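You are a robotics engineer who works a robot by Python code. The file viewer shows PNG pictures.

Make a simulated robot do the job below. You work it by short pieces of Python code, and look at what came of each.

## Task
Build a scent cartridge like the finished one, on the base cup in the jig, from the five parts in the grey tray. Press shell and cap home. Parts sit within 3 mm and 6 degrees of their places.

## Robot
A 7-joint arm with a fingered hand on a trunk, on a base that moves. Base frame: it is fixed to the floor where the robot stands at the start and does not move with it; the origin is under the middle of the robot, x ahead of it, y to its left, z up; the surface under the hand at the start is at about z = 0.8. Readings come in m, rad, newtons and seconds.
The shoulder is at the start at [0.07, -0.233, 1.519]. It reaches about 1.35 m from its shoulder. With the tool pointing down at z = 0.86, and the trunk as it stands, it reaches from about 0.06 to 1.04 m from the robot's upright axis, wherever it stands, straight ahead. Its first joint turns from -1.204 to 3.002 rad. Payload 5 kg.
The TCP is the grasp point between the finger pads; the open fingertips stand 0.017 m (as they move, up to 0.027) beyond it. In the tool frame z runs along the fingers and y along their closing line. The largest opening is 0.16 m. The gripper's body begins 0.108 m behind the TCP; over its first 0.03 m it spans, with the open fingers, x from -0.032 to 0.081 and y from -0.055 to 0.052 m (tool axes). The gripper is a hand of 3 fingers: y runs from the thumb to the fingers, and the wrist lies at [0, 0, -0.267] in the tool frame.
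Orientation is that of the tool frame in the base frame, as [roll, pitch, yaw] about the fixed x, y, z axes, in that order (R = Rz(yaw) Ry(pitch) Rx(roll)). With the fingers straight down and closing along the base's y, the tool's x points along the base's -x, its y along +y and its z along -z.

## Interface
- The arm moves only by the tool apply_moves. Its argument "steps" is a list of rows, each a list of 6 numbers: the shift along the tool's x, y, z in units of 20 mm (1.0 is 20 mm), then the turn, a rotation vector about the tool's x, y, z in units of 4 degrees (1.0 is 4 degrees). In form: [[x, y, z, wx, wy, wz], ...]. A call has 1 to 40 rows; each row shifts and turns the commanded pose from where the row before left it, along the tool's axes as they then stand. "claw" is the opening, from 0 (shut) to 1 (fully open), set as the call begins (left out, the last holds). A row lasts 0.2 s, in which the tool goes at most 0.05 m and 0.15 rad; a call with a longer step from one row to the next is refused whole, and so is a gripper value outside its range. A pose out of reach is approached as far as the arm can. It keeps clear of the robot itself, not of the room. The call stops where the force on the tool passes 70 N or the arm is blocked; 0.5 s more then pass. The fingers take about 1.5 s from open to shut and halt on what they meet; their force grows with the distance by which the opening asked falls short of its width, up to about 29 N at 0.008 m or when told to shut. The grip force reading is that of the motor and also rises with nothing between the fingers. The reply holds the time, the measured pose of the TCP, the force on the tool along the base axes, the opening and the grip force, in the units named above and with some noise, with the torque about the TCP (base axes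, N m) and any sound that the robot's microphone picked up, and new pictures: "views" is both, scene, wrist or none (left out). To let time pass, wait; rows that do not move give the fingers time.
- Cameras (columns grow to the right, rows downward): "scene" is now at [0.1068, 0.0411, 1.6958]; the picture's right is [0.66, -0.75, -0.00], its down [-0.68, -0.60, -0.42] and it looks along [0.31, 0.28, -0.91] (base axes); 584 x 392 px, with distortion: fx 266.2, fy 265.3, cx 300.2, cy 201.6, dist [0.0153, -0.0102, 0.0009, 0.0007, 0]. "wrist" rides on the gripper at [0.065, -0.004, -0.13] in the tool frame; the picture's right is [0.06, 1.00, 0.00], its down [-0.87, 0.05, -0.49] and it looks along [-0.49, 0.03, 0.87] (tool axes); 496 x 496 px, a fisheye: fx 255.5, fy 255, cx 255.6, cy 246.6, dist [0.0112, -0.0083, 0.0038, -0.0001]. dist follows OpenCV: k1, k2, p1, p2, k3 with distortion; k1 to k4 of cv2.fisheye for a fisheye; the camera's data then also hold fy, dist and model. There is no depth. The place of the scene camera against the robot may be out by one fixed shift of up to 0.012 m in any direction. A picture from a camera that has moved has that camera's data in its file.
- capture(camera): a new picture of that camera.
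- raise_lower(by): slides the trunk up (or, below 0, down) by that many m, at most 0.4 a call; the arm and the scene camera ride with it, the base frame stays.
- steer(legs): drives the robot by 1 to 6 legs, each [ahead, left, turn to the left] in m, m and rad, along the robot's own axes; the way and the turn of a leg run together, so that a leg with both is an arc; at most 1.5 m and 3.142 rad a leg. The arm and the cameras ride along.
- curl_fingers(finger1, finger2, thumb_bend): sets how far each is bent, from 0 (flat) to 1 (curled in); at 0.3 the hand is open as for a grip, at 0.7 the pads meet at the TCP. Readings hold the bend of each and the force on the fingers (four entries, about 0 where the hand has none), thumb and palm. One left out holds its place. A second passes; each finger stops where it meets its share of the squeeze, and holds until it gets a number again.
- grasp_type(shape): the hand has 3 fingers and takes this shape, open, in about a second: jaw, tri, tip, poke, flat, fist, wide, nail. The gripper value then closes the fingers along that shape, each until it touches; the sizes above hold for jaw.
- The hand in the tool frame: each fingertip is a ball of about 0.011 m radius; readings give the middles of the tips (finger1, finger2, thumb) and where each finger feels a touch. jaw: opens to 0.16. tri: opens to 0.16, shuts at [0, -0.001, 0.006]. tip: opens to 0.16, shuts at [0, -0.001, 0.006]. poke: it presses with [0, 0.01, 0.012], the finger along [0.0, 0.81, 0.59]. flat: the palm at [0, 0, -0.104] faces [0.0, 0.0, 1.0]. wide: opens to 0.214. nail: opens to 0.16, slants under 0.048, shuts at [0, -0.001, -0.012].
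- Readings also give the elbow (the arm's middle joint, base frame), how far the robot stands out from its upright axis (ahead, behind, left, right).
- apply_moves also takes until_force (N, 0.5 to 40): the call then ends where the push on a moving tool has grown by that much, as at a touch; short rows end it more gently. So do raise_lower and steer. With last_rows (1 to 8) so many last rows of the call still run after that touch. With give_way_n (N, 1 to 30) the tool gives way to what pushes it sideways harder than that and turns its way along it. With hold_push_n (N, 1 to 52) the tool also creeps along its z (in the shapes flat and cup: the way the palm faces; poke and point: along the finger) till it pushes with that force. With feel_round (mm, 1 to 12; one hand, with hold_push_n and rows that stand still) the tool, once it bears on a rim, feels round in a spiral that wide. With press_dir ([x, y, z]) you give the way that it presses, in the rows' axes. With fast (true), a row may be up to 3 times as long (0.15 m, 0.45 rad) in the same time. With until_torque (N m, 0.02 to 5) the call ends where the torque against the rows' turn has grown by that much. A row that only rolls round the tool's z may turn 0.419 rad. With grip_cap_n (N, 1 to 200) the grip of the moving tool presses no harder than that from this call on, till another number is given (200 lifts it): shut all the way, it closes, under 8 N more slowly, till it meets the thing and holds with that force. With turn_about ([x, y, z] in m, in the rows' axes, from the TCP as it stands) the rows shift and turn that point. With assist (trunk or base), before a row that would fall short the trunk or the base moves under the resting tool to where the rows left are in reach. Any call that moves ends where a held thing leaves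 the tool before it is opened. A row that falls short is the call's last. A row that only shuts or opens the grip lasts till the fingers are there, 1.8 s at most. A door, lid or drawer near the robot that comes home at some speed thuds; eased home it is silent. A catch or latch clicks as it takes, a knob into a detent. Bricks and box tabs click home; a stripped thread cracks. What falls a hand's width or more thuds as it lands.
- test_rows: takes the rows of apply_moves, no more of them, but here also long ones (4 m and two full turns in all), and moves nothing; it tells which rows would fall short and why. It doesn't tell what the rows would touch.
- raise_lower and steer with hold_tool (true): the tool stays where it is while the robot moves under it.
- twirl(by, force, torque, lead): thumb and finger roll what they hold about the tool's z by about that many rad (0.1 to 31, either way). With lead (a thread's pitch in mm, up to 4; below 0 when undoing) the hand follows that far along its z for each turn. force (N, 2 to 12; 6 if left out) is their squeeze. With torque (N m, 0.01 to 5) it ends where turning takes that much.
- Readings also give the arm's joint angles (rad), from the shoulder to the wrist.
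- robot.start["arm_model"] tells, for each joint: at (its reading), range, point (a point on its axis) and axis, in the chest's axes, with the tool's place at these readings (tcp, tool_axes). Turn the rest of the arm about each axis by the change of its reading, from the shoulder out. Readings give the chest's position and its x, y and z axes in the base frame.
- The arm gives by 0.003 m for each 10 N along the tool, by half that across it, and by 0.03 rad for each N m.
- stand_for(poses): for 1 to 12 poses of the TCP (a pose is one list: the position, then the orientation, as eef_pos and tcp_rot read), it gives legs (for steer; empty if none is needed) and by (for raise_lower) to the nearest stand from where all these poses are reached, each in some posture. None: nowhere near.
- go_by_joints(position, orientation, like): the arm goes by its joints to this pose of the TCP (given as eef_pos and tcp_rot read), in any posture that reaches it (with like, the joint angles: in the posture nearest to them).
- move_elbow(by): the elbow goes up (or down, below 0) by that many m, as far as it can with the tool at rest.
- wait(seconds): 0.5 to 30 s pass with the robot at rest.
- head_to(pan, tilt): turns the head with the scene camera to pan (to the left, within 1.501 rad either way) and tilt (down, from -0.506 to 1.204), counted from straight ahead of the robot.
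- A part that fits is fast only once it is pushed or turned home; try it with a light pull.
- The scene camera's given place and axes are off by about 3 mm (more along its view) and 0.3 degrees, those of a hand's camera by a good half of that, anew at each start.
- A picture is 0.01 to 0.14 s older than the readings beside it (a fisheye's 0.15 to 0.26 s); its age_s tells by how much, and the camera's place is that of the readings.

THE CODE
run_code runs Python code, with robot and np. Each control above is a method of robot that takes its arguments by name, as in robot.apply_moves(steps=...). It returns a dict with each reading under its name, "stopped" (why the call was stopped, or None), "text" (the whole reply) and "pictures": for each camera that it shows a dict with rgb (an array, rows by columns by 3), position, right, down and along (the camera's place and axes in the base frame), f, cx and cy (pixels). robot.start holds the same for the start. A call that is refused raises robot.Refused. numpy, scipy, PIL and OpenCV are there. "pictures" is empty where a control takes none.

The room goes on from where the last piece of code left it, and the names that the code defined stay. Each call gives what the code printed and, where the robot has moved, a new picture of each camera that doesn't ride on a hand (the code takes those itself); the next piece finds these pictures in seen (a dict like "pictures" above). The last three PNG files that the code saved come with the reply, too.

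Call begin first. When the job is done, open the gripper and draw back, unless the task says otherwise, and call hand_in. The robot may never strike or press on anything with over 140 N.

Request:
begin()

```text
The code runs in /workdir/runs/start0.
time_s: 0.0
eef_pos: [0.4688, 0.1584, 0.9745]
tcp_rot: [3.138, -0.001, 3.14]
force: [-0.4, 0.5, 0.1]
ft_torque: [0.0, -0.02, -0.03]
width: 0.1598
finger_force: 0.1
shape: jaw
bend: [0.3, 0.3, 0.3]
finger forces: [0.0, 0.1, 0.1, 0.0, 0.0, 0.0]
fingertips: [[0.0145, 0.0903, 0.0073], [-0.0152, 0.0906, 0.0076], [-0.0008, -0.0917, 0.0052]]
joint angles: [1.4, 0.054, -1.826, 1.997, -1.401, -0.267, 1.944]
elbow: [0.6256, -0.2269, 1.4155]
trunk travel left (down, up): [-0.909, 0.031]
robot x, y, heading: [0.0027, -0.0, -0.005]
stands out: [0.718, 0.28, 0.28, 0.318]
chest position: [0.0069, -0.0015, 1.5179]
chest axes: [[1.0, 0.0, -0.0044], [0.0, 1.0, 0.0013], [0.0044, -0.0013, 1.0]]
head pan, tilt: [0.721, 1.136]
at 0 s; pictures: scene
```

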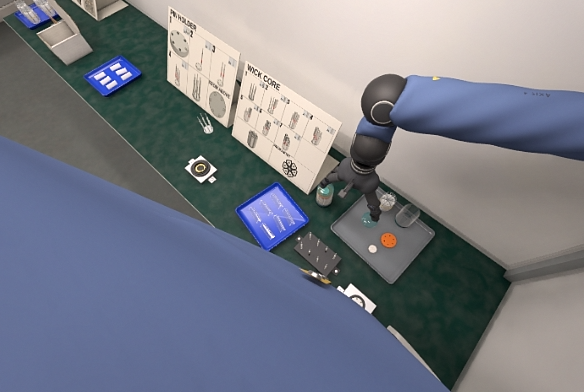

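```python
import numpy as np, cv2
from PIL import Image
print({k:v for k,v in robot.start.items() if k not in('pictures',)})
def save(p,name,s=2,crop=None):
    im=p['rgb']
    if crop: im=im[crop[1]:crop[3],crop[0]:crop[2]]
    Image.fromarray(im).resize((int(im.shape[1]*s),int(im.shape[0]*s)),Image.LANCZOS).save(name)
r=robot.capture(camera='wrist')
print({k:v for k,v in r['pictures']['wrist'].items() if k!='rgb'})
save(r['pictures']['wrist'],'w.png')
r2=robot.capture(camera='scene')
save(r2['pictures']['scene'],'s.png',4,(200,40,480,340))
print({k:v for k,v in r2['pictures']['scene'].items() if k!='rgb'})
```

```text
{'stopped': None, 'text': 'time_s: 0.0\neef_pos: [0.4688, 0.1584, 0.9745]\ntcp_rot: [3.138, -0.001, 3.14]\nforce: [-0.4, 0.5, 0.1]\nft_torque: [0.0, -0.02, -0.03]\nwidth: 0.1598\nfinger_force: 0.1\nshape: jaw\nbend: [0.3, 0.3, 0.3]\nfinger forces: [0.0, 0.1, 0.1, 0.0, 0.0, 0.0]\nfingertips: [[0.0145, 0.0903, 0.0073], [-0.0152, 0.0906, 0.0076], [-0.0008, -0.0917, 0.0052]]\njoint angles: [1.4, 0.054, -1.826, 1.997, -1.401, -0.267, 1.944]\nelbow: [0.6256, -0.2269, 1.4155]\ntrunk travel left (down, up): [-0.909, 0.031]\nrobot x, y, heading: [0.0027, -0.0, -0.005]\nstands out: [0.718, 0.28, 0.28, 0.318]\nchest position: [0.0069, -0.0015, 1.5179]\nchest axes: [[1.0, 0.0, -0.0044], [0.0, 1.0, 0.0013], [0.0044, -0.0013, 1.0]]\nhead pan, tilt: [0.721, 1.136]', 'time_s': 0.0, 'eef_pos': [0.4688, 0.1584, 0.9745], 'tcp_rot': [3.138, -0.001, 3.14], 'force': [-0.4, 0.5, 0.1], 'ft_torque': [0.0, -0.02, -0.03], 'width': 0.1598, 'finger_force': 0.1, 'shape': 'jaw', 'bend': [0.3, 0.3, 0.3], 'finger forces': [0.0, 0.1, 0.1, 0.0, 0.0, 0.0], 'fingertips': [[0.0145, 0.0903, 0.0073], [-0.0152, 0.0906, 0.0076], [-0.0008, -0.0917, 0.0052]], 'joint angles': [1.4, 0.054, -1.826, 1.997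, -1.401, -0.267, 1.944], 'elbow': [0.6256, -0.2269, 1.4155], 'trunk travel left (down, up)': [-0.909, 0.031], 'robot x, y, heading': [0.0027, -0.0, -0.005], 'stands out': [0.718, 0.28, 0.28, 0.318], 'chest position': [0.0069, -0.0015, 1.5179], 'chest axes': [[1.0, 0.0, -0.0044], [0.0, 1.0, 0.0013], [0.0044, -0.0013, 1.0]], 'head pan, tilt': [0.721, 1.136], 'arm_model': {'at': [1.40028, 0.05341, -1.82492, 1.99735, -1.40237, -0.26634, 1.9436], 'range': [[-1.15192, 2.96706], [-0.40143, 2.56563], [-2.56563, 2.56563], [0.03491, 2.51327], [-1.46608, 1.46608], [-2.00713, 2.00713], [-3.00197, 3.00197]], 'point': [[0.0633, -0.1434, 0.001], [0.0633, -0.2313, 0.0011], [0.2292, -0.2403, -0.0267], [0.6167, -0.225, -0.1013], [0.4814, 0.1707, -0.1815], [0.459, 0.1616, -0.2726], [0.4595, 0.1615, -0.3276]], 'axis': [[0.0, -1.0, 0.0013], [-0.1654, -0.0012, -0.9862], [0.9848, -0.0536, -0.1651], [0.1733, 0.2522, 0.952], [0.9005, 0.351, -0.2569], [-0.3642, 0.9313, -0.0043], [0.0076, -0.0016, -1.0]], 'slides': [False, False, False, False, False, False, False], 'tcp': [0.4611, 0.1611, -0.5393], 'tool_axes': [[-1.0, -0.0001, -0.0076], [-0.0001, 1.0, -0.0016], [0.0076, -0.0016, -1.0]]}}
{'position': array([0.4041, 0.1543, 1.1049]), 'right': array([-6.020e-02,  9.982e-01, -8.000e-04]), 'down': array([0.8693, 0.0528, 0.4915]), 'along': array([ 0.4906,  0.0289, -0.8709]), 'f': 255.5, 'cx': 255.6, 'cy': 246.6, 'fy': 255.0, 'dist': array([ 0.0112, -0.0083,  0.0038, -0.0001]), 'model': 'fisheye', 'age_s': 0.176}
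{'position': array([0.1068, 0.0411, 1.6958]), 'right': array([ 0.6594, -0.7517, -0.0039]), 'down': array([-0.6838, -0.5977, -0.4184]), 'along': array([ 0.3122,  0.2785, -0.9083]), 'f': 266.2, 'cx': 300.2, 'cy': 201.6, 'fy': 265.3, 'dist': array([ 0.0153, -0.0102,  0.0009,  0.0007,  0.    ]), 'model': 'radial', 'age_s': 0.112}
at 0 s; pictures: w.png, s.png
```

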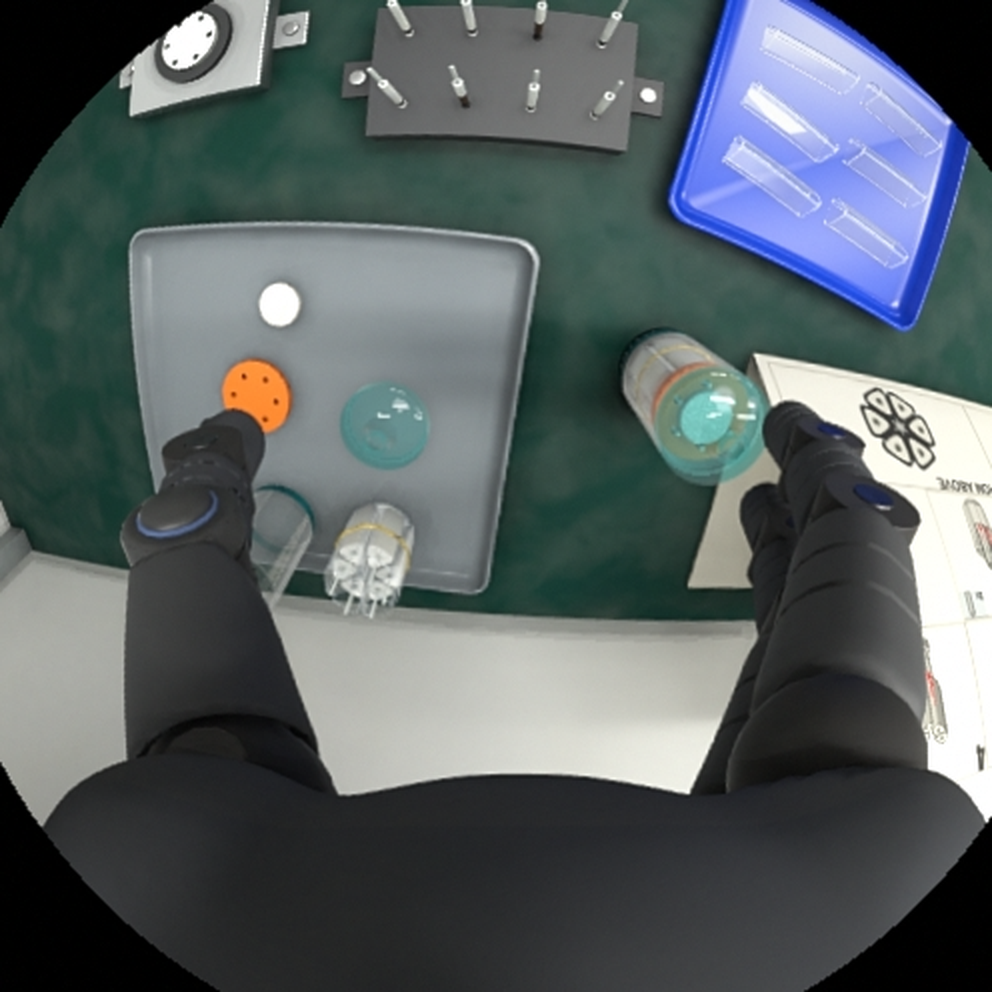

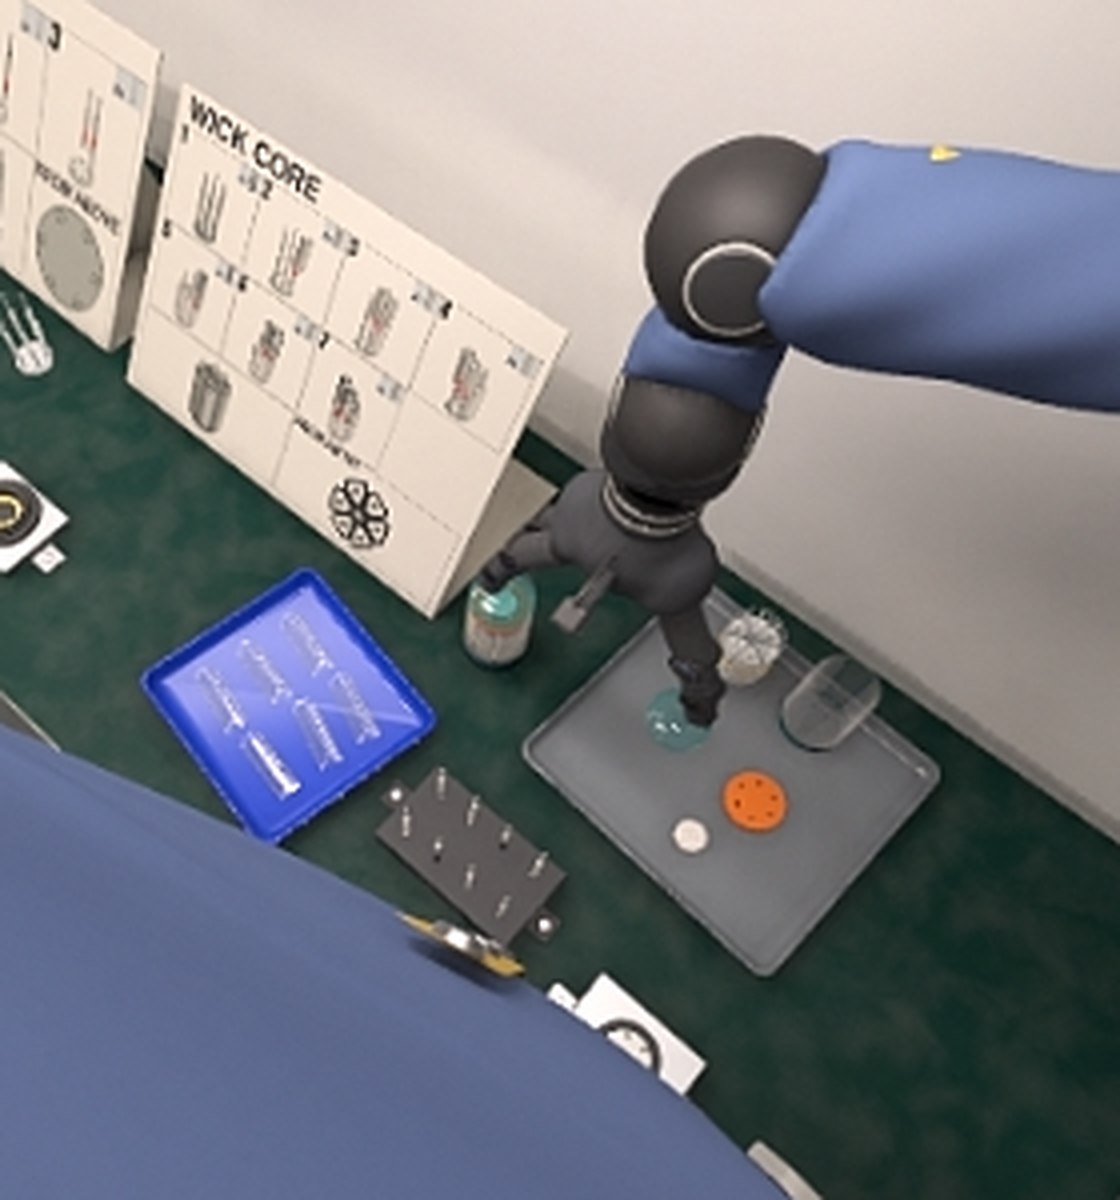

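```python
from scipy.spatial.transform import Rotation as Rot
import time, pickle
np.set_printoptions(precision=4,suppress=True,linewidth=160)
def ray(p,u,v):
    pt=np.array([[[u,v]]],float)
    K=np.array([[p['f'],0,p['cx']],[0,p['fy'],p['cy']],[0,0,1]])
    if p['model']=='fisheye':
        x=(u-p['cx'])/p['f'];y=(v-p['cy'])/p['fy'];td=np.hypot(x,y);k=p['dist'];t=td
        for i in range(20):
            t=td/(1+k[0]*t**2+k[1]*t**4+k[2]*t**6+k[3]*t**8)
        s=np.sin(t)/max(td,1e-9)
        d=x*s*p['right']+y*s*p['down']+np.cos(t)*p['along']
    else:
        x,y=cv2.undistortPoints(pt,K,np.array(p['dist']))[0,0]
        d=x*p['right']+y*p['down']+p['along']
    return d/np.linalg.norm(d)
def onz(p,u,v,z):
    d=ray(p,u,v);o=p['position'];return o+d*(z-o[2])/d[2]
def proj(p,P):
    P=np.atleast_2d(P)-p['position']
    c=np.stack([P@p['right'],P@p['down'],P@p['along']],1)
    k=p['dist']
    if p['model']=='fisheye':
        r=np.hypot(c[:,0],c[:,1]);t=np.arctan2(r,c[:,2])
        td=t*(1+k[0]*t**2+k[1]*t**4+k[2]*t**6+k[3]*t**8)
        x=c[:,0]/np.maximum(r,1e-12)*td;y=c[:,1]/np.maximum(r,1e-12)*td
    else:
        a=c[:,0]/c[:,2];b=c[:,1]/c[:,2];r2=a*a+b*b;q=1+k[0]*r2+k[1]*r2**2+k[4]*r2**3
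        x=a*q+2*k[2]*a*b+k[3]*(r2+2*a*a);y=b*q+k[2]*(r2+2*b*b)+2*k[3]*a*b
    return np.stack([x*p['f']+p['cx'],y*p['fy']+p['cy']],1)
def tri(obs):
    A=np.zeros((3,3));b=np.zeros(3)
    for p,u,v in obs:
        d=ray(p,u,v);M=np.eye(3)-np.outer(d,d);A+=M;b+=M@p['position']
    X=np.linalg.solve(A,b)
    return X,[np.round(proj(p,X)[0]-[u,v],1) for p,u,v in obs]
W0=r['pictures']['wrist'];S0=r2['pictures']['scene']
for n,(uw,vw),(us,vs) in [('pad',(279,304),(690,835)),('orange',(256,396),(755,799)),('cap',(385,426),(680,718)),('fin top',(708,420),(500,597)),('core top',(367,570),(752,640)),('jig',(189,42),(630,1045)),('trayc1',(135,233),(765,975)),('trayc2',(535,245),(524,748))]:
    print(n,tri([(W0,uw/2-.25,vw/2-.25),(S0,200+us/4-.375,40+vs/4-.375)]), onz(W0,uw/2,vw/2,0.8))
print('wall',onz(W0,200,305,0.8),onz(W0,300,312,0.8))
print('board',onz(W0,377,177,0.8),onz(W0,345,293,0.8), tri([(W0,377,177),(S0,200+432/4,40+617/4)]))
```

```text
pad (array([0.4457, 0.0133, 0.8018]), [array([ 1. , -1.9]), array([ 0.7, -0.3])]) [0.4487 0.0112 0.8   ]
orange (array([ 0.5069, -0.0095,  0.8047]), [array([ 0.3, -1.3]), array([ 0.4, -0.3])]) [ 0.5108 -0.0124  0.8   ]
cap (array([0.5237, 0.0818, 0.8102]), [array([ 0.3, -1.6]), array([ 0.4, -0.4])]) [0.5304 0.0791 0.8   ]
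fin top (array([0.4922, 0.2675, 0.8527]), [array([-0.2, -0.6]), array([ 0. , -0.2])]) [0.5118 0.2922 0.8   ]
core top (array([0.5994, 0.0756, 0.8614]), [array([-0.5, -1.1]), array([ 0.1, -0.4])]) [0.6512 0.0567 0.8   ]
jig (array([ 0.2694, -0.0448,  0.8209]), [array([ 0.1, -0.1]), array([0.1, 0. ])]) [ 0.2601 -0.0591  0.8   ]
trayc1 (array([ 0.3876, -0.0967,  0.8058]), [array([ 0.5, -0.9]), array([ 0.4, -0.2])]) [ 0.3889 -0.1021  0.8   ]
trayc2 (array([0.4112, 0.1686, 0.8033]), [array([ 0.8, -0.2]), array([0.2, 0.1])]) [0.4118 0.1682 0.8   ]
wall [0.691  0.0803 0.8   ] [0.6962 0.2456 0.8   ]
board [0.4625 0.3155 0.8   ] [0.6533 0.314  0.8   ] (array([0.4625, 0.3184, 0.7908]), [array([-1. , -1.5]), array([ 0. , -0.6])])
at 0 s; pictures: none, as the robot has not moved
```

```python
ST={'r':robot.wait(seconds=0.5)}
def pose(r=None):
    r=r or ST['r']
    return np.array(r['eef_pos'],float),Rot.from_euler('xyz',r['tcp_rot']).as_matrix()
def RD(yaw=0,tilt=0,roll=0):
    # tool down, x_tool=-x; tilt>0 swings the fingers toward the (yawed) forward direction
    return (Rot.from_euler('z',yaw,degrees=True)*Rot.from_euler('y',-tilt,degrees=True)*Rot.from_euler('x',roll,degrees=True)).as_matrix()@np.diag([-1.,1,-1])
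def rows_to(p0,R0,p1,R1,step=0.02,astep=0.1,nmin=1):
    rv=Rot.from_matrix(R0.T@R1).as_rotvec()
    n=int(max(nmin,np.ceil(np.linalg.norm(p1-p0)/step),np.ceil(np.linalg.norm(rv)/astep)))
    rows=[];R=R0.copy();dR=Rot.from_rotvec(rv/n).as_matrix()
    for i in range(n):
        rows.append(list(R.T@(p1-p0)/n/0.02)+list(rv/n/np.radians(4)))
        R=R@dR
    return [[float(x) for x in q] for q in rows]
def brief(r):
    p,R=pose(r)
    print('t',r['time_s'],'p',p,'rot',np.round(np.degrees(r['tcp_rot']),1),'F',r['force'],'T',r['ft_torque'],'w',r['width'],'ff',r['finger_force'],'stop',r['stopped'], [l for l in r['text'].split('\n') if 'sound' in l.lower() or 'short' in l.lower()])
def am(rows,**k):
    r=robot.apply_moves(steps=rows,**k);ST['r']=r;return r
def goto(p,R=None,step=0.025,astep=0.1,quiet=False,**k):
    p0,R0=pose()
    if R is None:R=R0
    rows=rows_to(p0,R0,np.array(p,float),R,step,astep)
    while rows:
        r=am(rows[:40],**k);rows=rows[40:]
        if r['stopped']:break
    if not quiet or r['stopped']:brief(r)
    return r
def test(p,R):
    p0,R0=pose()
    return robot.test_rows(steps=rows_to(p0,R0,np.array(p,float),R,0.04,0.14))['text']
PIC={}
def snap(name,cam='wrist',n=1):
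    ST['r']=robot.wait(seconds=0.5)
    ims=[]
    for i in range(n):
        r=robot.capture(camera=cam);p=r['pictures'][cam];ims.append(p['rgb'].astype(float))
    p=dict(p);p['rgb']=np.clip(np.mean(ims,0)+.5,0,255).astype(np.uint8);p['pose']=pose();PIC[name]=p
    return p
def view(p,P,half,name=None,size=900,up=(0,0,1),gain=1):
    # perspective re-rendering looking at P, half-width 'half' metres at P
    P=np.array(P,float);a=P-p['position'];D=np.linalg.norm(a);a/=D
    rt=np.cross(a,up);rt/=np.linalg.norm(rt);dn=np.cross(a,rt)
    g=(np.arange(size)-(size-1)/2)/(size/2)*half
    X=P+g[None,:,None]*rt+g[:,None,None]*dn
    uv=proj(p,X.reshape(-1,3)).reshape(size,size,2).astype(np.float32)
    im=cv2.remap(p['rgb'],uv[...,0],uv[...,1],cv2.INTER_LANCZOS4)
    if gain!=1: im=np.clip(im*float(gain),0,255).astype(np.uint8)
    if name: Image.fromarray(im).save(name)
    f=D*(size/2)/half
    return dict(rgb=im,position=p['position'],right=rt,down=dn,along=a,f=f,fy=f,cx=(size-1)/2,cy=(size-1)/2,dist=np.zeros(5),model='radial')
view(W0,(0.492,0.267,0.83),0.07,'a.png')
view(W0,(0.6,0.04,0.83),0.09,'b.png')
print(test((0.30,-0.04,0.93),RD()))
print(test((0.45,0.2,0.93),RD(0,40)))
print(test((0.55,0.06,0.93),RD(0,40)))
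```

```text
every row is in reach
fingertips at the last pose, as now bent (base frame): [[0.285, 0.051, 0.924], [0.315, 0.051, 0.924], [0.3, -0.131, 0.927]]
would fall short: row 5 (row 5: joint 2, 5 at its end (1 is at the shoulder); short by 0.013 m and 0.14 rad; another posture of the arm reaches the last pose; with assist the robot looks for a place from which the rows are in reach)
fingertips at the last pose, as now bent (base frame): [[0.443, 0.291, 0.915], [0.466, 0.291, 0.935], [0.453, 0.109, 0.927]]
every row is in reach
fingertips at the last pose, as now bent (base frame): [[0.543, 0.151, 0.916], [0.566, 0.151, 0.935], [0.553, -0.031, 0.928]]
at 1 s; pictures: scene, a.png, b.png
```

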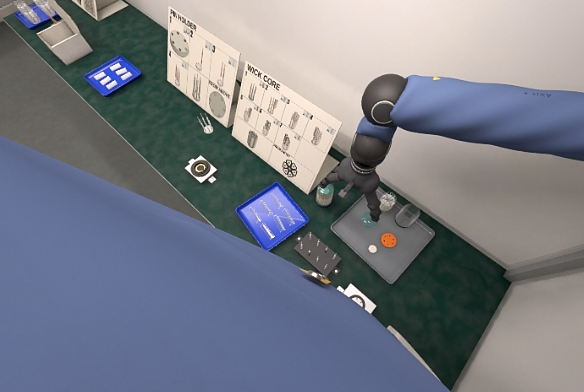

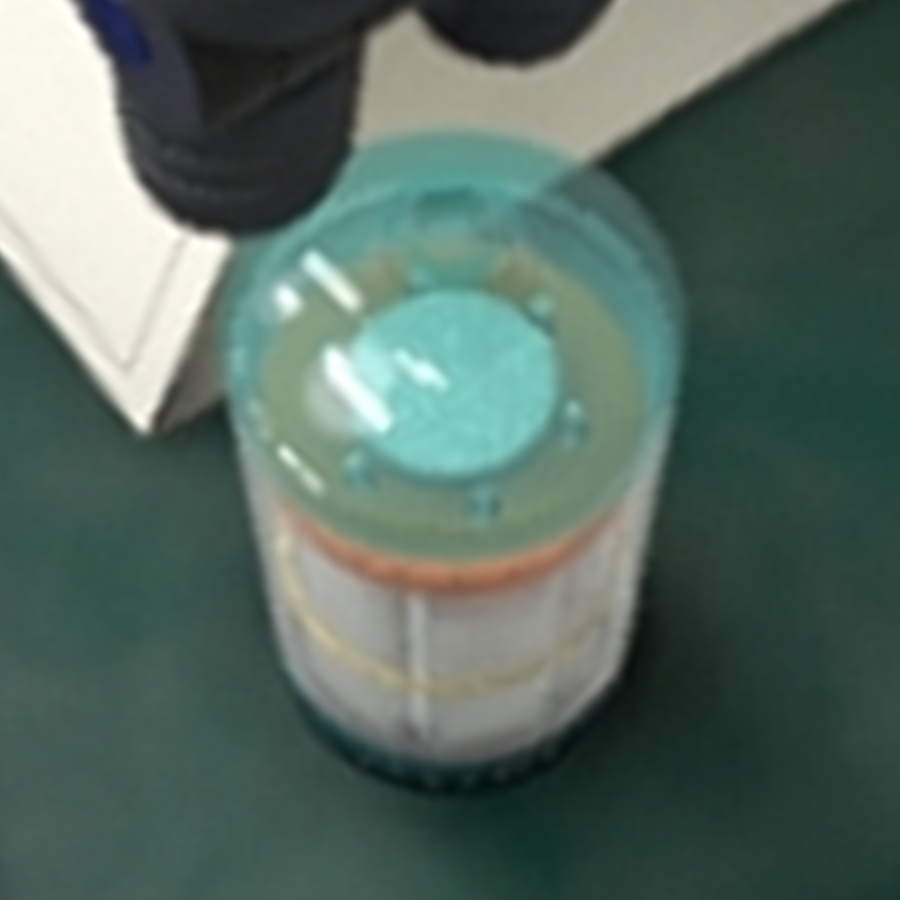

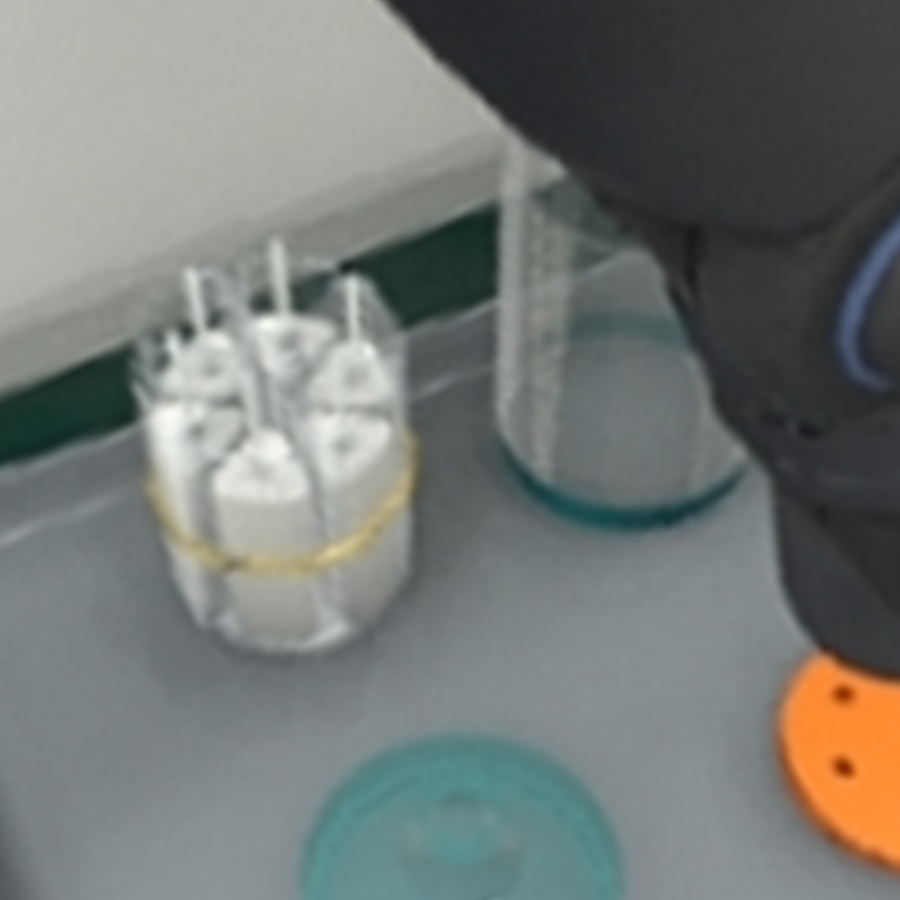

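```python
goto((0.52,0.04,0.97),RD())
p=snap('t1',n=3);save(p,'a.png')
goto((0.58,0.04,0.93),RD())
p=snap('t2',n=3);save(p,'b.png')
goto((0.6,0.04,0.93),RD(0,30))
p=snap('t3',n=3);save(p,'c.png')
print(ST['r']['joint angles'],ST['r']['elbow'])
```

```text
t 1.4 p [0.4738 0.1465 0.9727] rot [179.8  -0.1 179.9] F [-0.4, 0.3, -0.8] T [0.01, -0.04, 0.02] w 0.1599 ff 0.2 stop stopped in row 3: the arm was blocked; the commanded pose is now the measured one []
t 2.7 p [0.4897 0.1326 0.9664] rot [179.8  -0.1 179.9] F [0.2, -0.4, -0.2] T [-0.01, -0.04, 0.0] w 0.1599 ff 0.0 stop stopped in row 3: the arm was blocked; the commanded pose is now the measured one []
t 4.0 p [0.4928 0.1271 0.9654] rot [179.9   1.1 180. ] F [-0.7, -1.0, -0.4] T [0.0, -0.01, -0.02] w 0.1599 ff 0.1 stop stopped in row 2: the arm was blocked; the commanded pose is now the measured one []
[1.489, 0.086, -1.936, 2.012, -1.274, -0.248, 1.909] [0.6285, -0.2452, 1.4596]
at 4 s; pictures: scene, a.png, b.png, c.png
```

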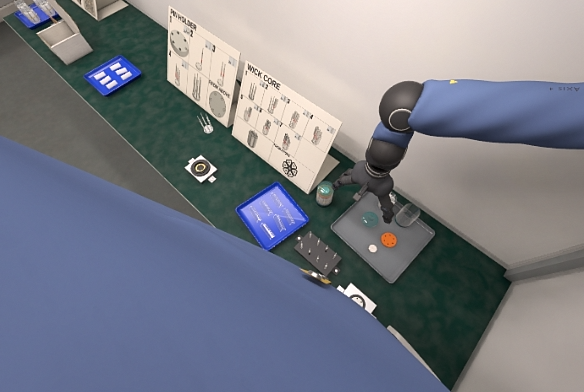

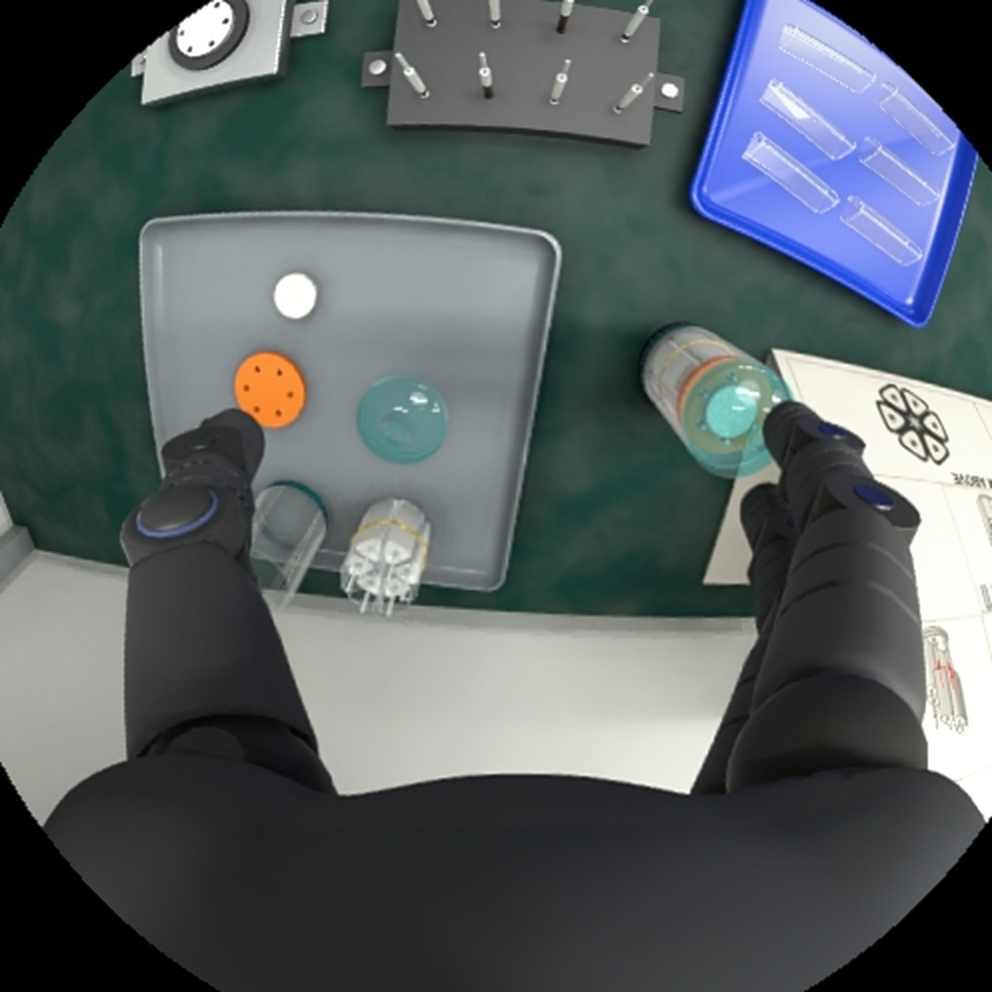

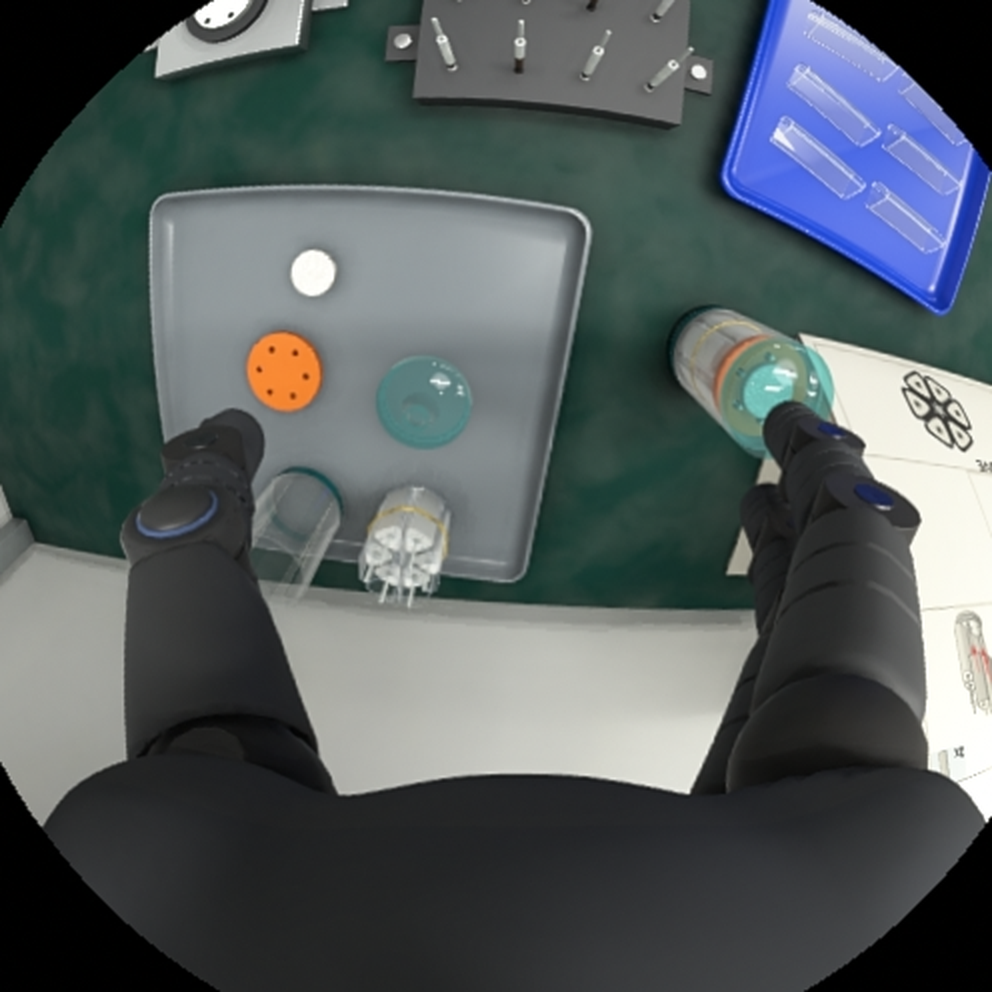

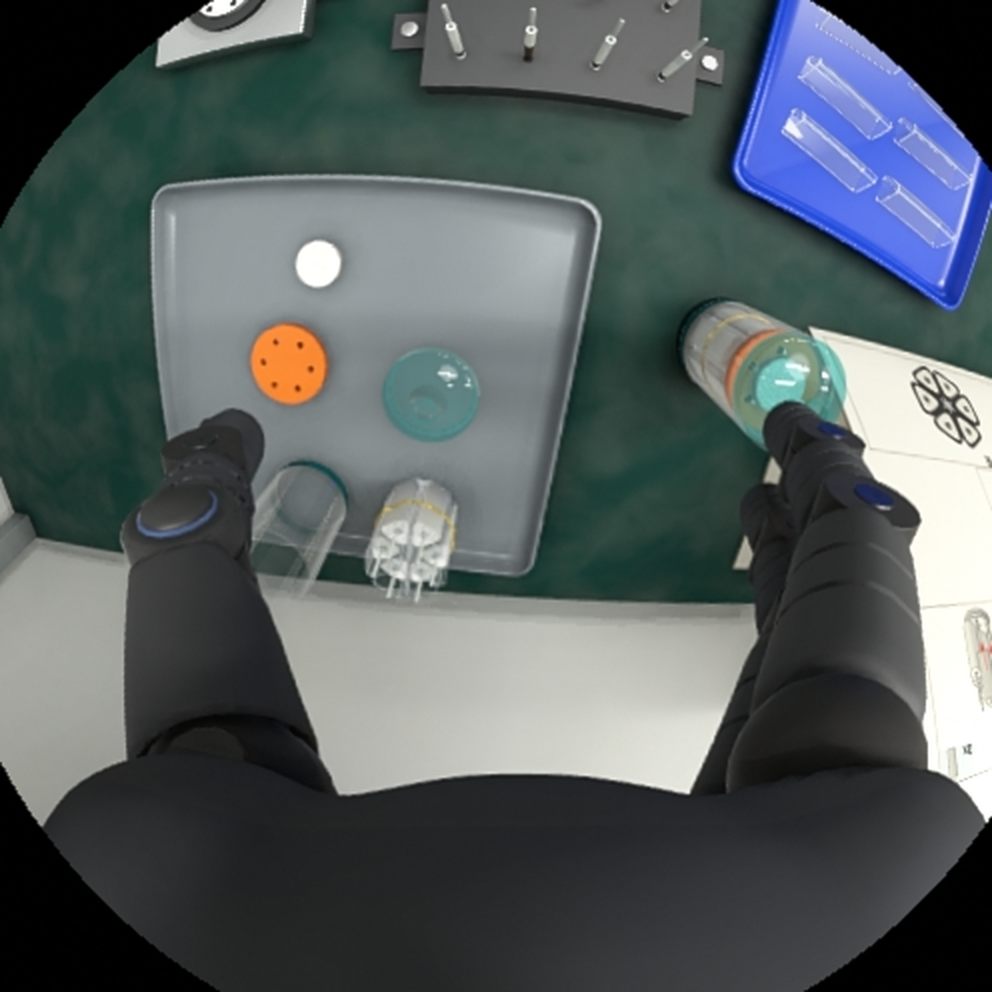

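```python
class Halt(Exception):pass
def goto(p,R=None,step=0.025,astep=0.1,quiet=False,ok=False,**k):
    p0,R0=pose()
    if R is None:R=R0
    rows=rows_to(p0,R0,np.array(p,float),R,step,astep)
    while rows:
        r=am(rows[:40],**k);rows=rows[40:]
        if r['stopped']:break
    if not quiet or r['stopped']:brief(r)
    if r['stopped'] and not ok: raise Halt(r['stopped'])
    return r
print(ST['r']['text'])
r=robot.head_to(pan=-1.5,tilt=0.7);save(r['pictures']['scene'],'a.png',1.5)
r=robot.head_to(pan=1.5,tilt=0.7);save(r['pictures']['scene'],'b.png',1.5)
r=robot.head_to(pan=0,tilt=0.6);save(r['pictures']['scene'],'c.png',1.5)
ST['r']=r
```

```text
time_s: 4.5
eef_pos: [0.4927, 0.1272, 0.9654]
tcp_rot: [3.14, 0.019, 3.141]
force: [-0.5, -0.9, 0.2]
mean force: [0.04, 0.02, -0.39]
ft_torque: [0.01, -0.03, -0.02]
width: 0.1599
finger_force: 0.0
shape: jaw
bend: [0.3, 0.3, 0.3]
finger forces: [0.1, 0.1, 0.0, 0.1, 0.0, 0.0]
fingertips: [[0.0142, 0.0907, 0.0061], [-0.0147, 0.0896, 0.0058], [-0.0008, -0.0917, 0.0052]]
joint angles: [1.489, 0.086, -1.936, 2.012, -1.274, -0.248, 1.909]
elbow: [0.6285, -0.2452, 1.4596]
the forearm leant on something, up to 8 N
trunk travel left (down, up): [-0.906, 0.034]
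robot x, y, heading: [0.0027, -0.0, -0.005]
stands out: [0.719, 0.28, 0.28, 0.341]
chest position: [0.006, -0.0027, 1.517]
chest axes: [[1.0, -0.0001, -0.0031], [0.0001, 1.0, 0.0018], [0.0031, -0.0018, 1.0]]
head pan, tilt: [0.721, 1.136]
stops so far: 3
at 12 s; pictures: scene, a.png, b.png, c.png
```

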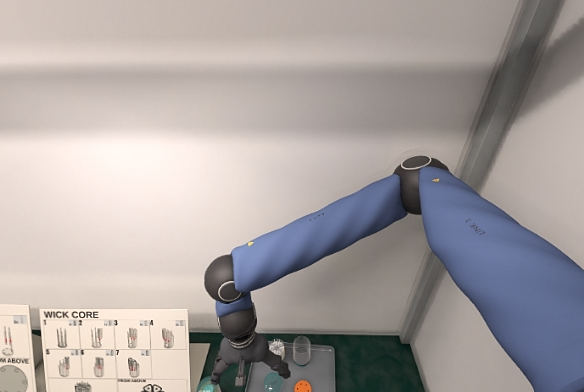

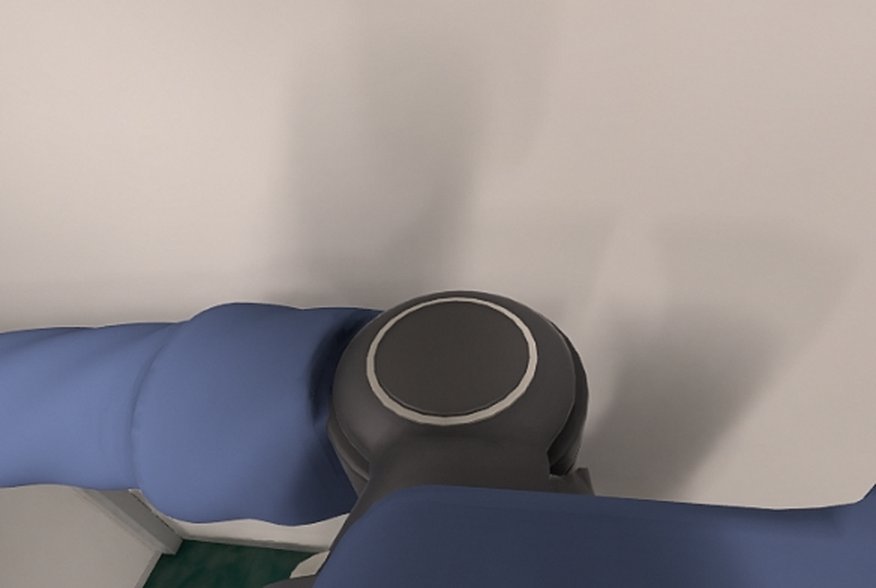

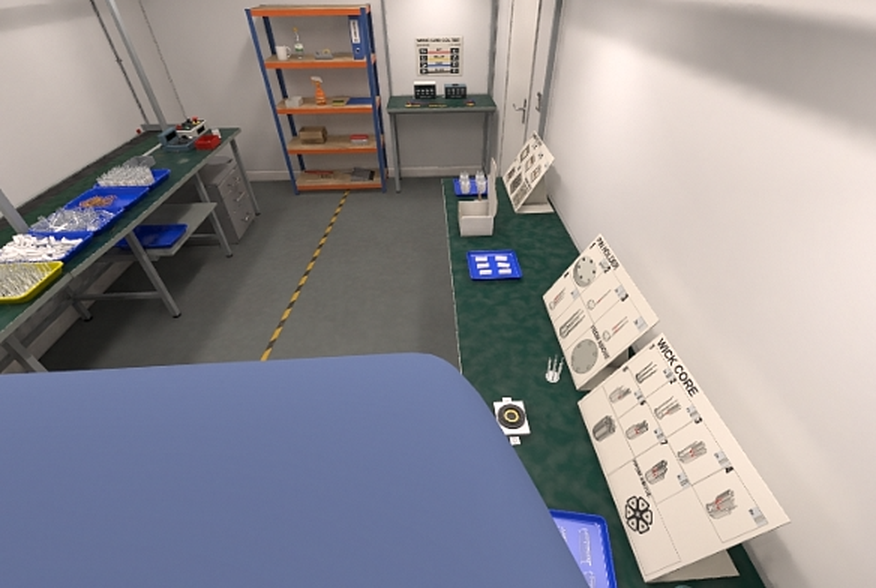

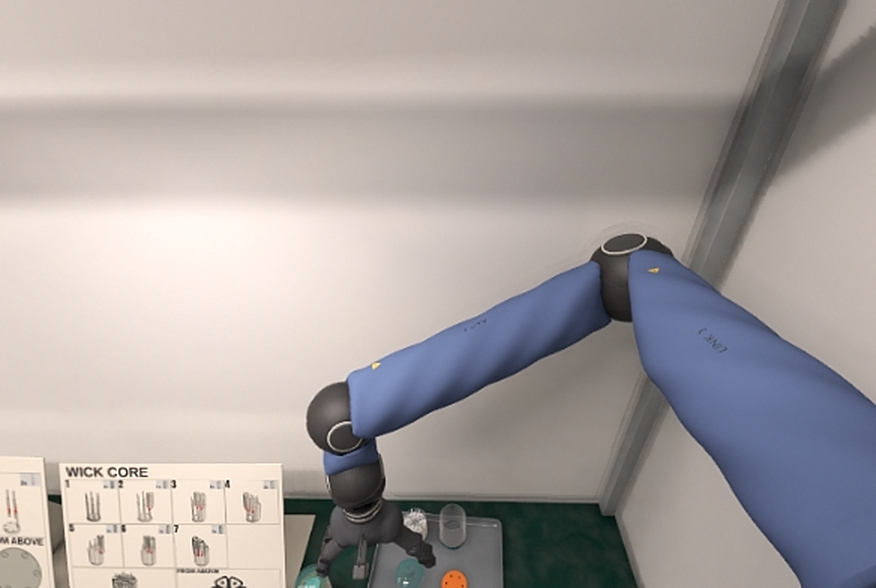

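```python
p=r['pictures']['scene']
print('corner',onz(p,603/1.5,513/1.5,0.8),onz(p,640/1.5,585/1.5,0.8),onz(p,400/1.5,500/1.5,0.8))
r=robot.steer(legs=[[-0.28,0,0]]);ST['r']=r
print(r['text'])
```

```text
corner [ 0.646  -0.3584  0.8   ] [ 0.5    -0.3871  0.8   ] [0.6772 0.1189 0.8   ]
time_s: 14.4
eef_pos: [0.2111, 0.126, 0.9651]
tcp_rot: [3.141, 0.019, 3.135]
force: [0.3, 0.5, 0.1]
ft_torque: [-0.05, 0.01, -0.01]
width: 0.1599
finger_force: 0.0
shape: jaw
bend: [0.3, 0.3, 0.3]
finger forces: [0.0, 0.0, 0.0, 0.0, 0.0, 0.1]
fingertips: [[0.0142, 0.0907, 0.0061], [-0.0147, 0.0896, 0.0058], [-0.0008, -0.0917, 0.0052]]
joint angles: [1.489, 0.084, -1.934, 2.018, -1.276, -0.251, 1.915]
elbow: [0.3472, -0.2494, 1.4564]
the forearm leant on something, up to 9 N
trunk travel left (down, up): [-0.907, 0.033]
robot x, y, heading: [-0.2765, 0.002, -0.008]
stands out: [0.72, 0.28, 0.28, 0.34]
chest position: [-0.2751, -0.0013, 1.5162]
chest axes: [[1.0, -0.0073, -0.0038], [0.0073, 1.0, 0.0014], [0.0038, -0.0014, 1.0]]
head pan, tilt: [-0.002, 0.6]
stops so far: 3
at 14 s; pictures: scene
```

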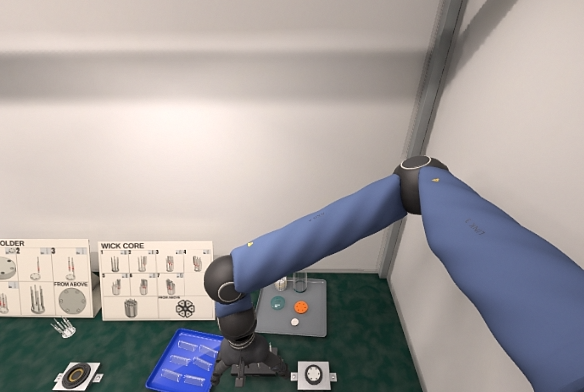

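```python
r=robot.steer(legs=[[0,0.28,0]]);ST['r']=r
print(r['text'])
r=robot.head_to(pan=-0.35,tilt=0.9);ST['r']=r
save(r['pictures']['scene'],'a.png',2)
for P,R in [((0.27,-0.045,0.9),RD()),((0.6,0.07,0.87),RD()),((0.6,-0.02,0.87),RD()),((0.55,0.06,0.93),RD(0,40))]:
    print(test(P,R))
```

```text
time_s: 17.0
eef_pos: [0.2139, 0.4057, 0.9634]
tcp_rot: [3.141, 0.018, 3.135]
force: [-0.3, 0.1, 0.3]
ft_torque: [0.0, -0.01, 0.02]
width: 0.1599
finger_force: 0.1
shape: jaw
bend: [0.3, 0.3, 0.3]
finger forces: [0.0, 0.0, 0.0, 0.0, 0.0, 0.1]
fingertips: [[0.0142, 0.0907, 0.0061], [-0.0147, 0.0896, 0.0058], [-0.0008, -0.0917, 0.0052]]
joint angles: [1.491, 0.086, -1.934, 2.018, -1.276, -0.25, 1.915]
elbow: [0.3502, 0.0314, 1.4578]
trunk travel left (down, up): [-0.907, 0.033]
robot x, y, heading: [-0.2791, 0.2757, -0.008]
stands out: [0.721, 0.28, 0.28, 0.34]
chest position: [-0.2727, 0.2784, 1.516]
chest axes: [[1.0, -0.0063, -0.0045], [0.0063, 1.0, 0.0012], [0.0045, -0.0012, 1.0]]
head pan, tilt: [-0.002, 0.6]
stops so far: 3
every row is in reach
fingertips at the last pose, as now bent (base frame): [[0.254, 0.046, 0.897], [0.284, 0.046, 0.897], [0.269, -0.136, 0.899]]
every row is in reach
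fingertips at the last pose, as now bent (base frame): [[0.584, 0.161, 0.867], [0.614, 0.161, 0.867], [0.599, -0.021, 0.868]]
every row is in reach
fingertips at the last pose, as now bent (base frame): [[0.584, 0.071, 0.867], [0.614, 0.071, 0.867], [0.599, -0.111, 0.868]]
every row is in reach
fingertips at the last pose, as now bent (base frame): [[0.541, 0.151, 0.919], [0.564, 0.151, 0.938], [0.552, -0.031, 0.93]]
at 18 s; pictures: scene, a.png
```

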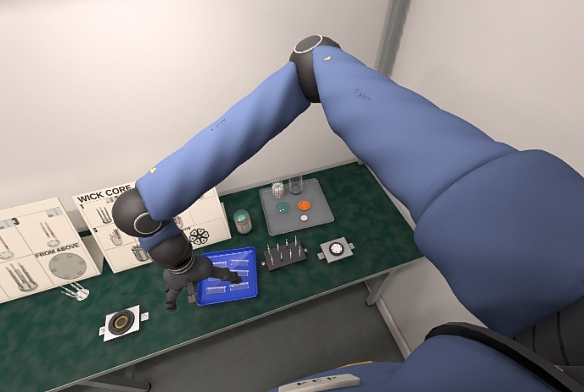

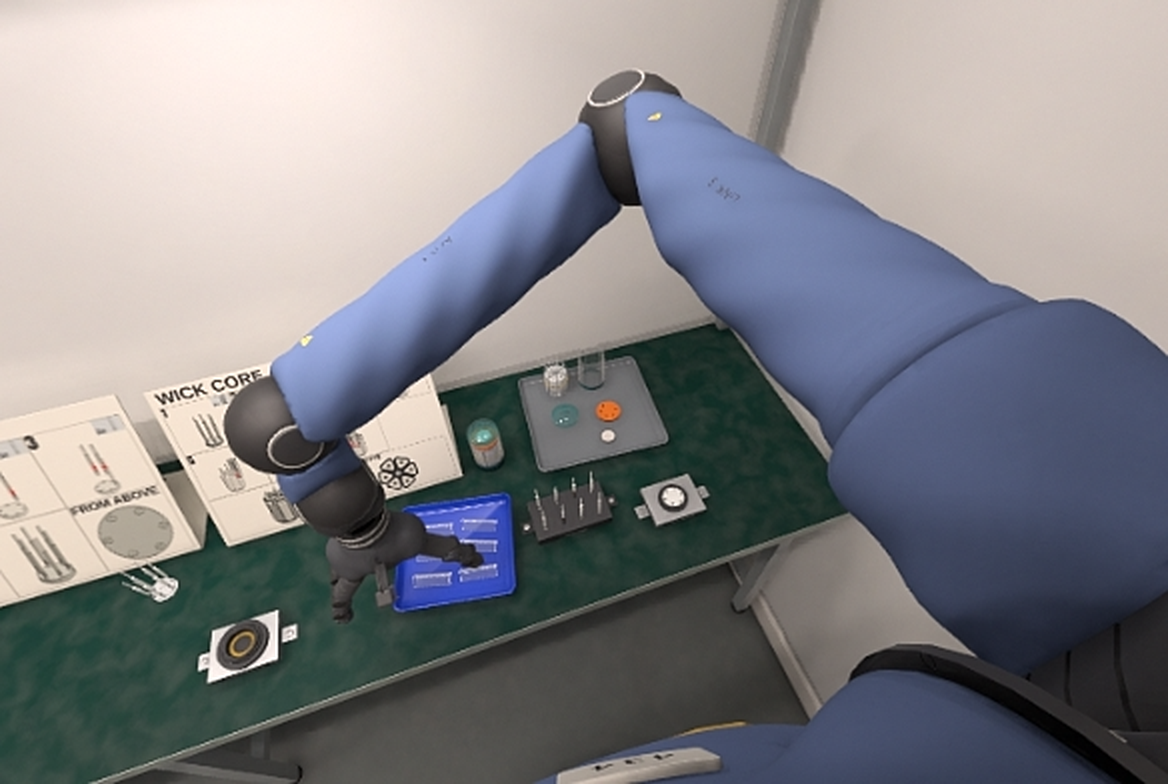

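```python
def brief(r):
    p,R=pose(r)
    print('t',r['time_s'],'p',p,'rot',np.round(np.degrees(r['tcp_rot']),1),'F',r['force'],'T',r['ft_torque'],'w',r['width'],'ff',r['finger_force'],'elb',np.round(r['elbow'],2),'stop',r['stopped'], [l for l in r['text'].split('\n') if any(w in l.lower() for w in('sound','short','leant','heard','click','felt'))])
for y in (0.28,0.16,0.06,-0.045):
    r=goto((0.27,y,0.98),RD())
    if r['elbow'][1]<-0.22:break
print(r['joint angles'])
p=snap('j0',n=3);save(p,'a.png')
```

```text
t 20.6 p [0.2694 0.2802 0.9821] rot [-179.8   -0.1  179.9] F [-1.2, 0.1, -0.4] T [-0.02, 0.03, 0.0] w 0.1599 ff 0.0 elb [ 0.33 -0.1   1.51] stop None []
t 22.2 p [0.2679 0.1623 0.9814] rot [180.   -0.1 179.9] F [0.6, 0.2, -0.5] T [-0.03, 0.02, 0.02] w 0.1599 ff 0.0 elb [ 0.28 -0.22  1.52] stop None []
[1.571, 0.55, -2.063, 2.152, -1.152, -0.264, 1.543]
at 23 s; pictures: scene, a.png
```

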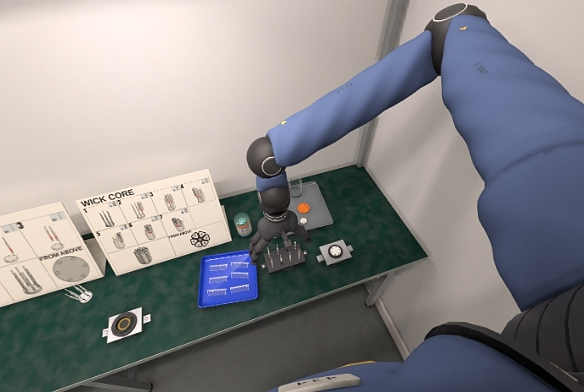

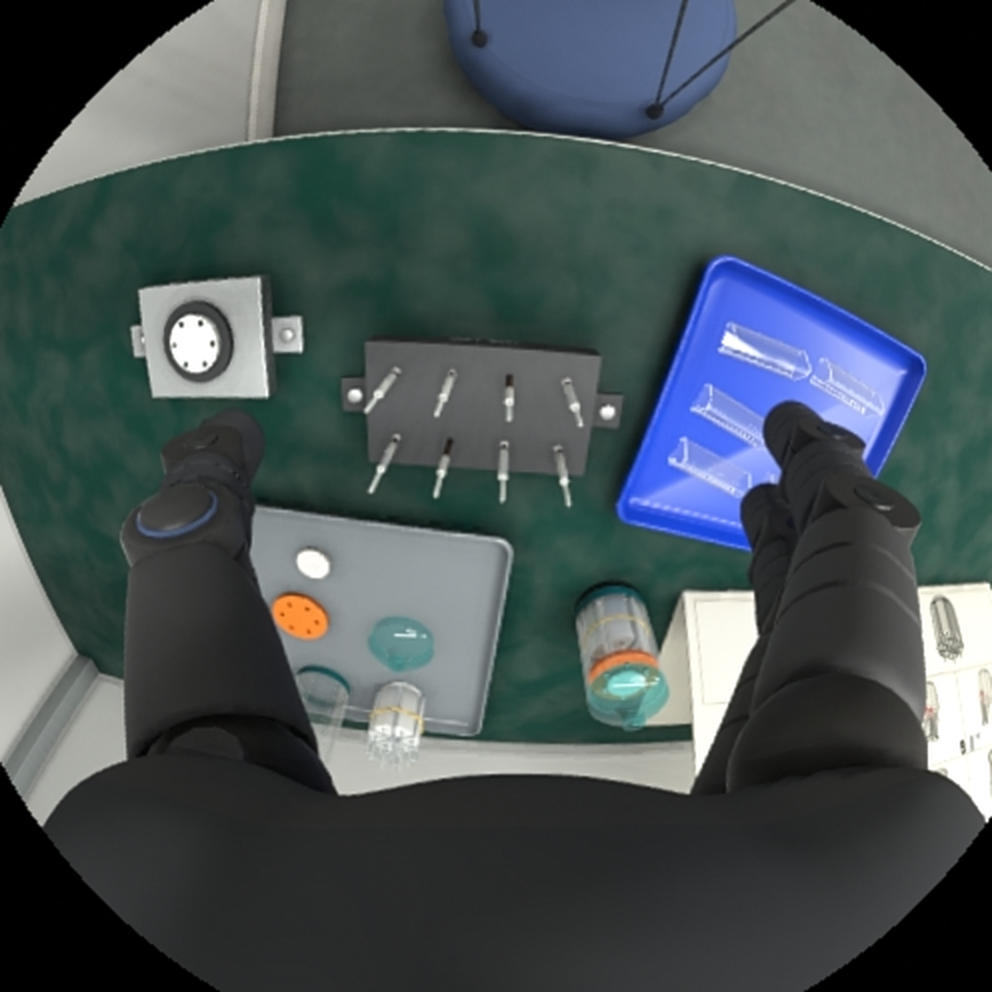

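```python
p=seen['scene']
print('legs',onz(p,130,380,0.0),onz(p,370,302,0.0),'edge',onz(p,200,345,0.8))
r=robot.steer(legs=[[0,0.31,0],[0.1,0,0],[0,0,-0.6]]);ST['r']=r
print(r['text'])
r=robot.head_to(pan=0,tilt=0.9);ST['r']=r
```

```text
legs [0.3054 1.0621 0.    ] [ 0.214  -0.3588  0.    ] edge [0.1192 0.4818 0.8   ]
time_s: 27.5
eef_pos: [0.2081, 0.1833, 0.9813]
tcp_rot: [-3.14, -0.001, 2.541]
force: [0.1, 0.0, 0.2]
ft_torque: [0.02, -0.05, -0.03]
width: 0.1599
finger_force: 0.1
shape: jaw
bend: [0.3, 0.3, 0.3]
finger forces: [0.0, 0.0, 0.0, 0.0, 0.1, 0.0]
fingertips: [[0.0142, 0.0907, 0.0061], [-0.0147, 0.0896, 0.0058], [-0.0008, -0.0917, 0.0052]]
joint angles: [1.571, 0.55, -2.063, 2.15, -1.152, -0.264, 1.541]
elbow: [0.0058, -0.1426, 1.5198]
trunk travel left (down, up): [-0.927, 0.013]
robot x, y, heading: [-0.1799, 0.5883, -0.604]
stands out: [0.659, 0.28, 0.28, 0.596]
chest position: [-0.1749, 0.5796, 1.5363]
chest axes: [[0.8224, -0.5689, -0.0047], [0.5689, 0.8224, 0.0031], [0.0021, -0.0052, 1.0]]
head pan, tilt: [-0.351, 0.899]
stops so far: 3
at 29 s; pictures: scene
```

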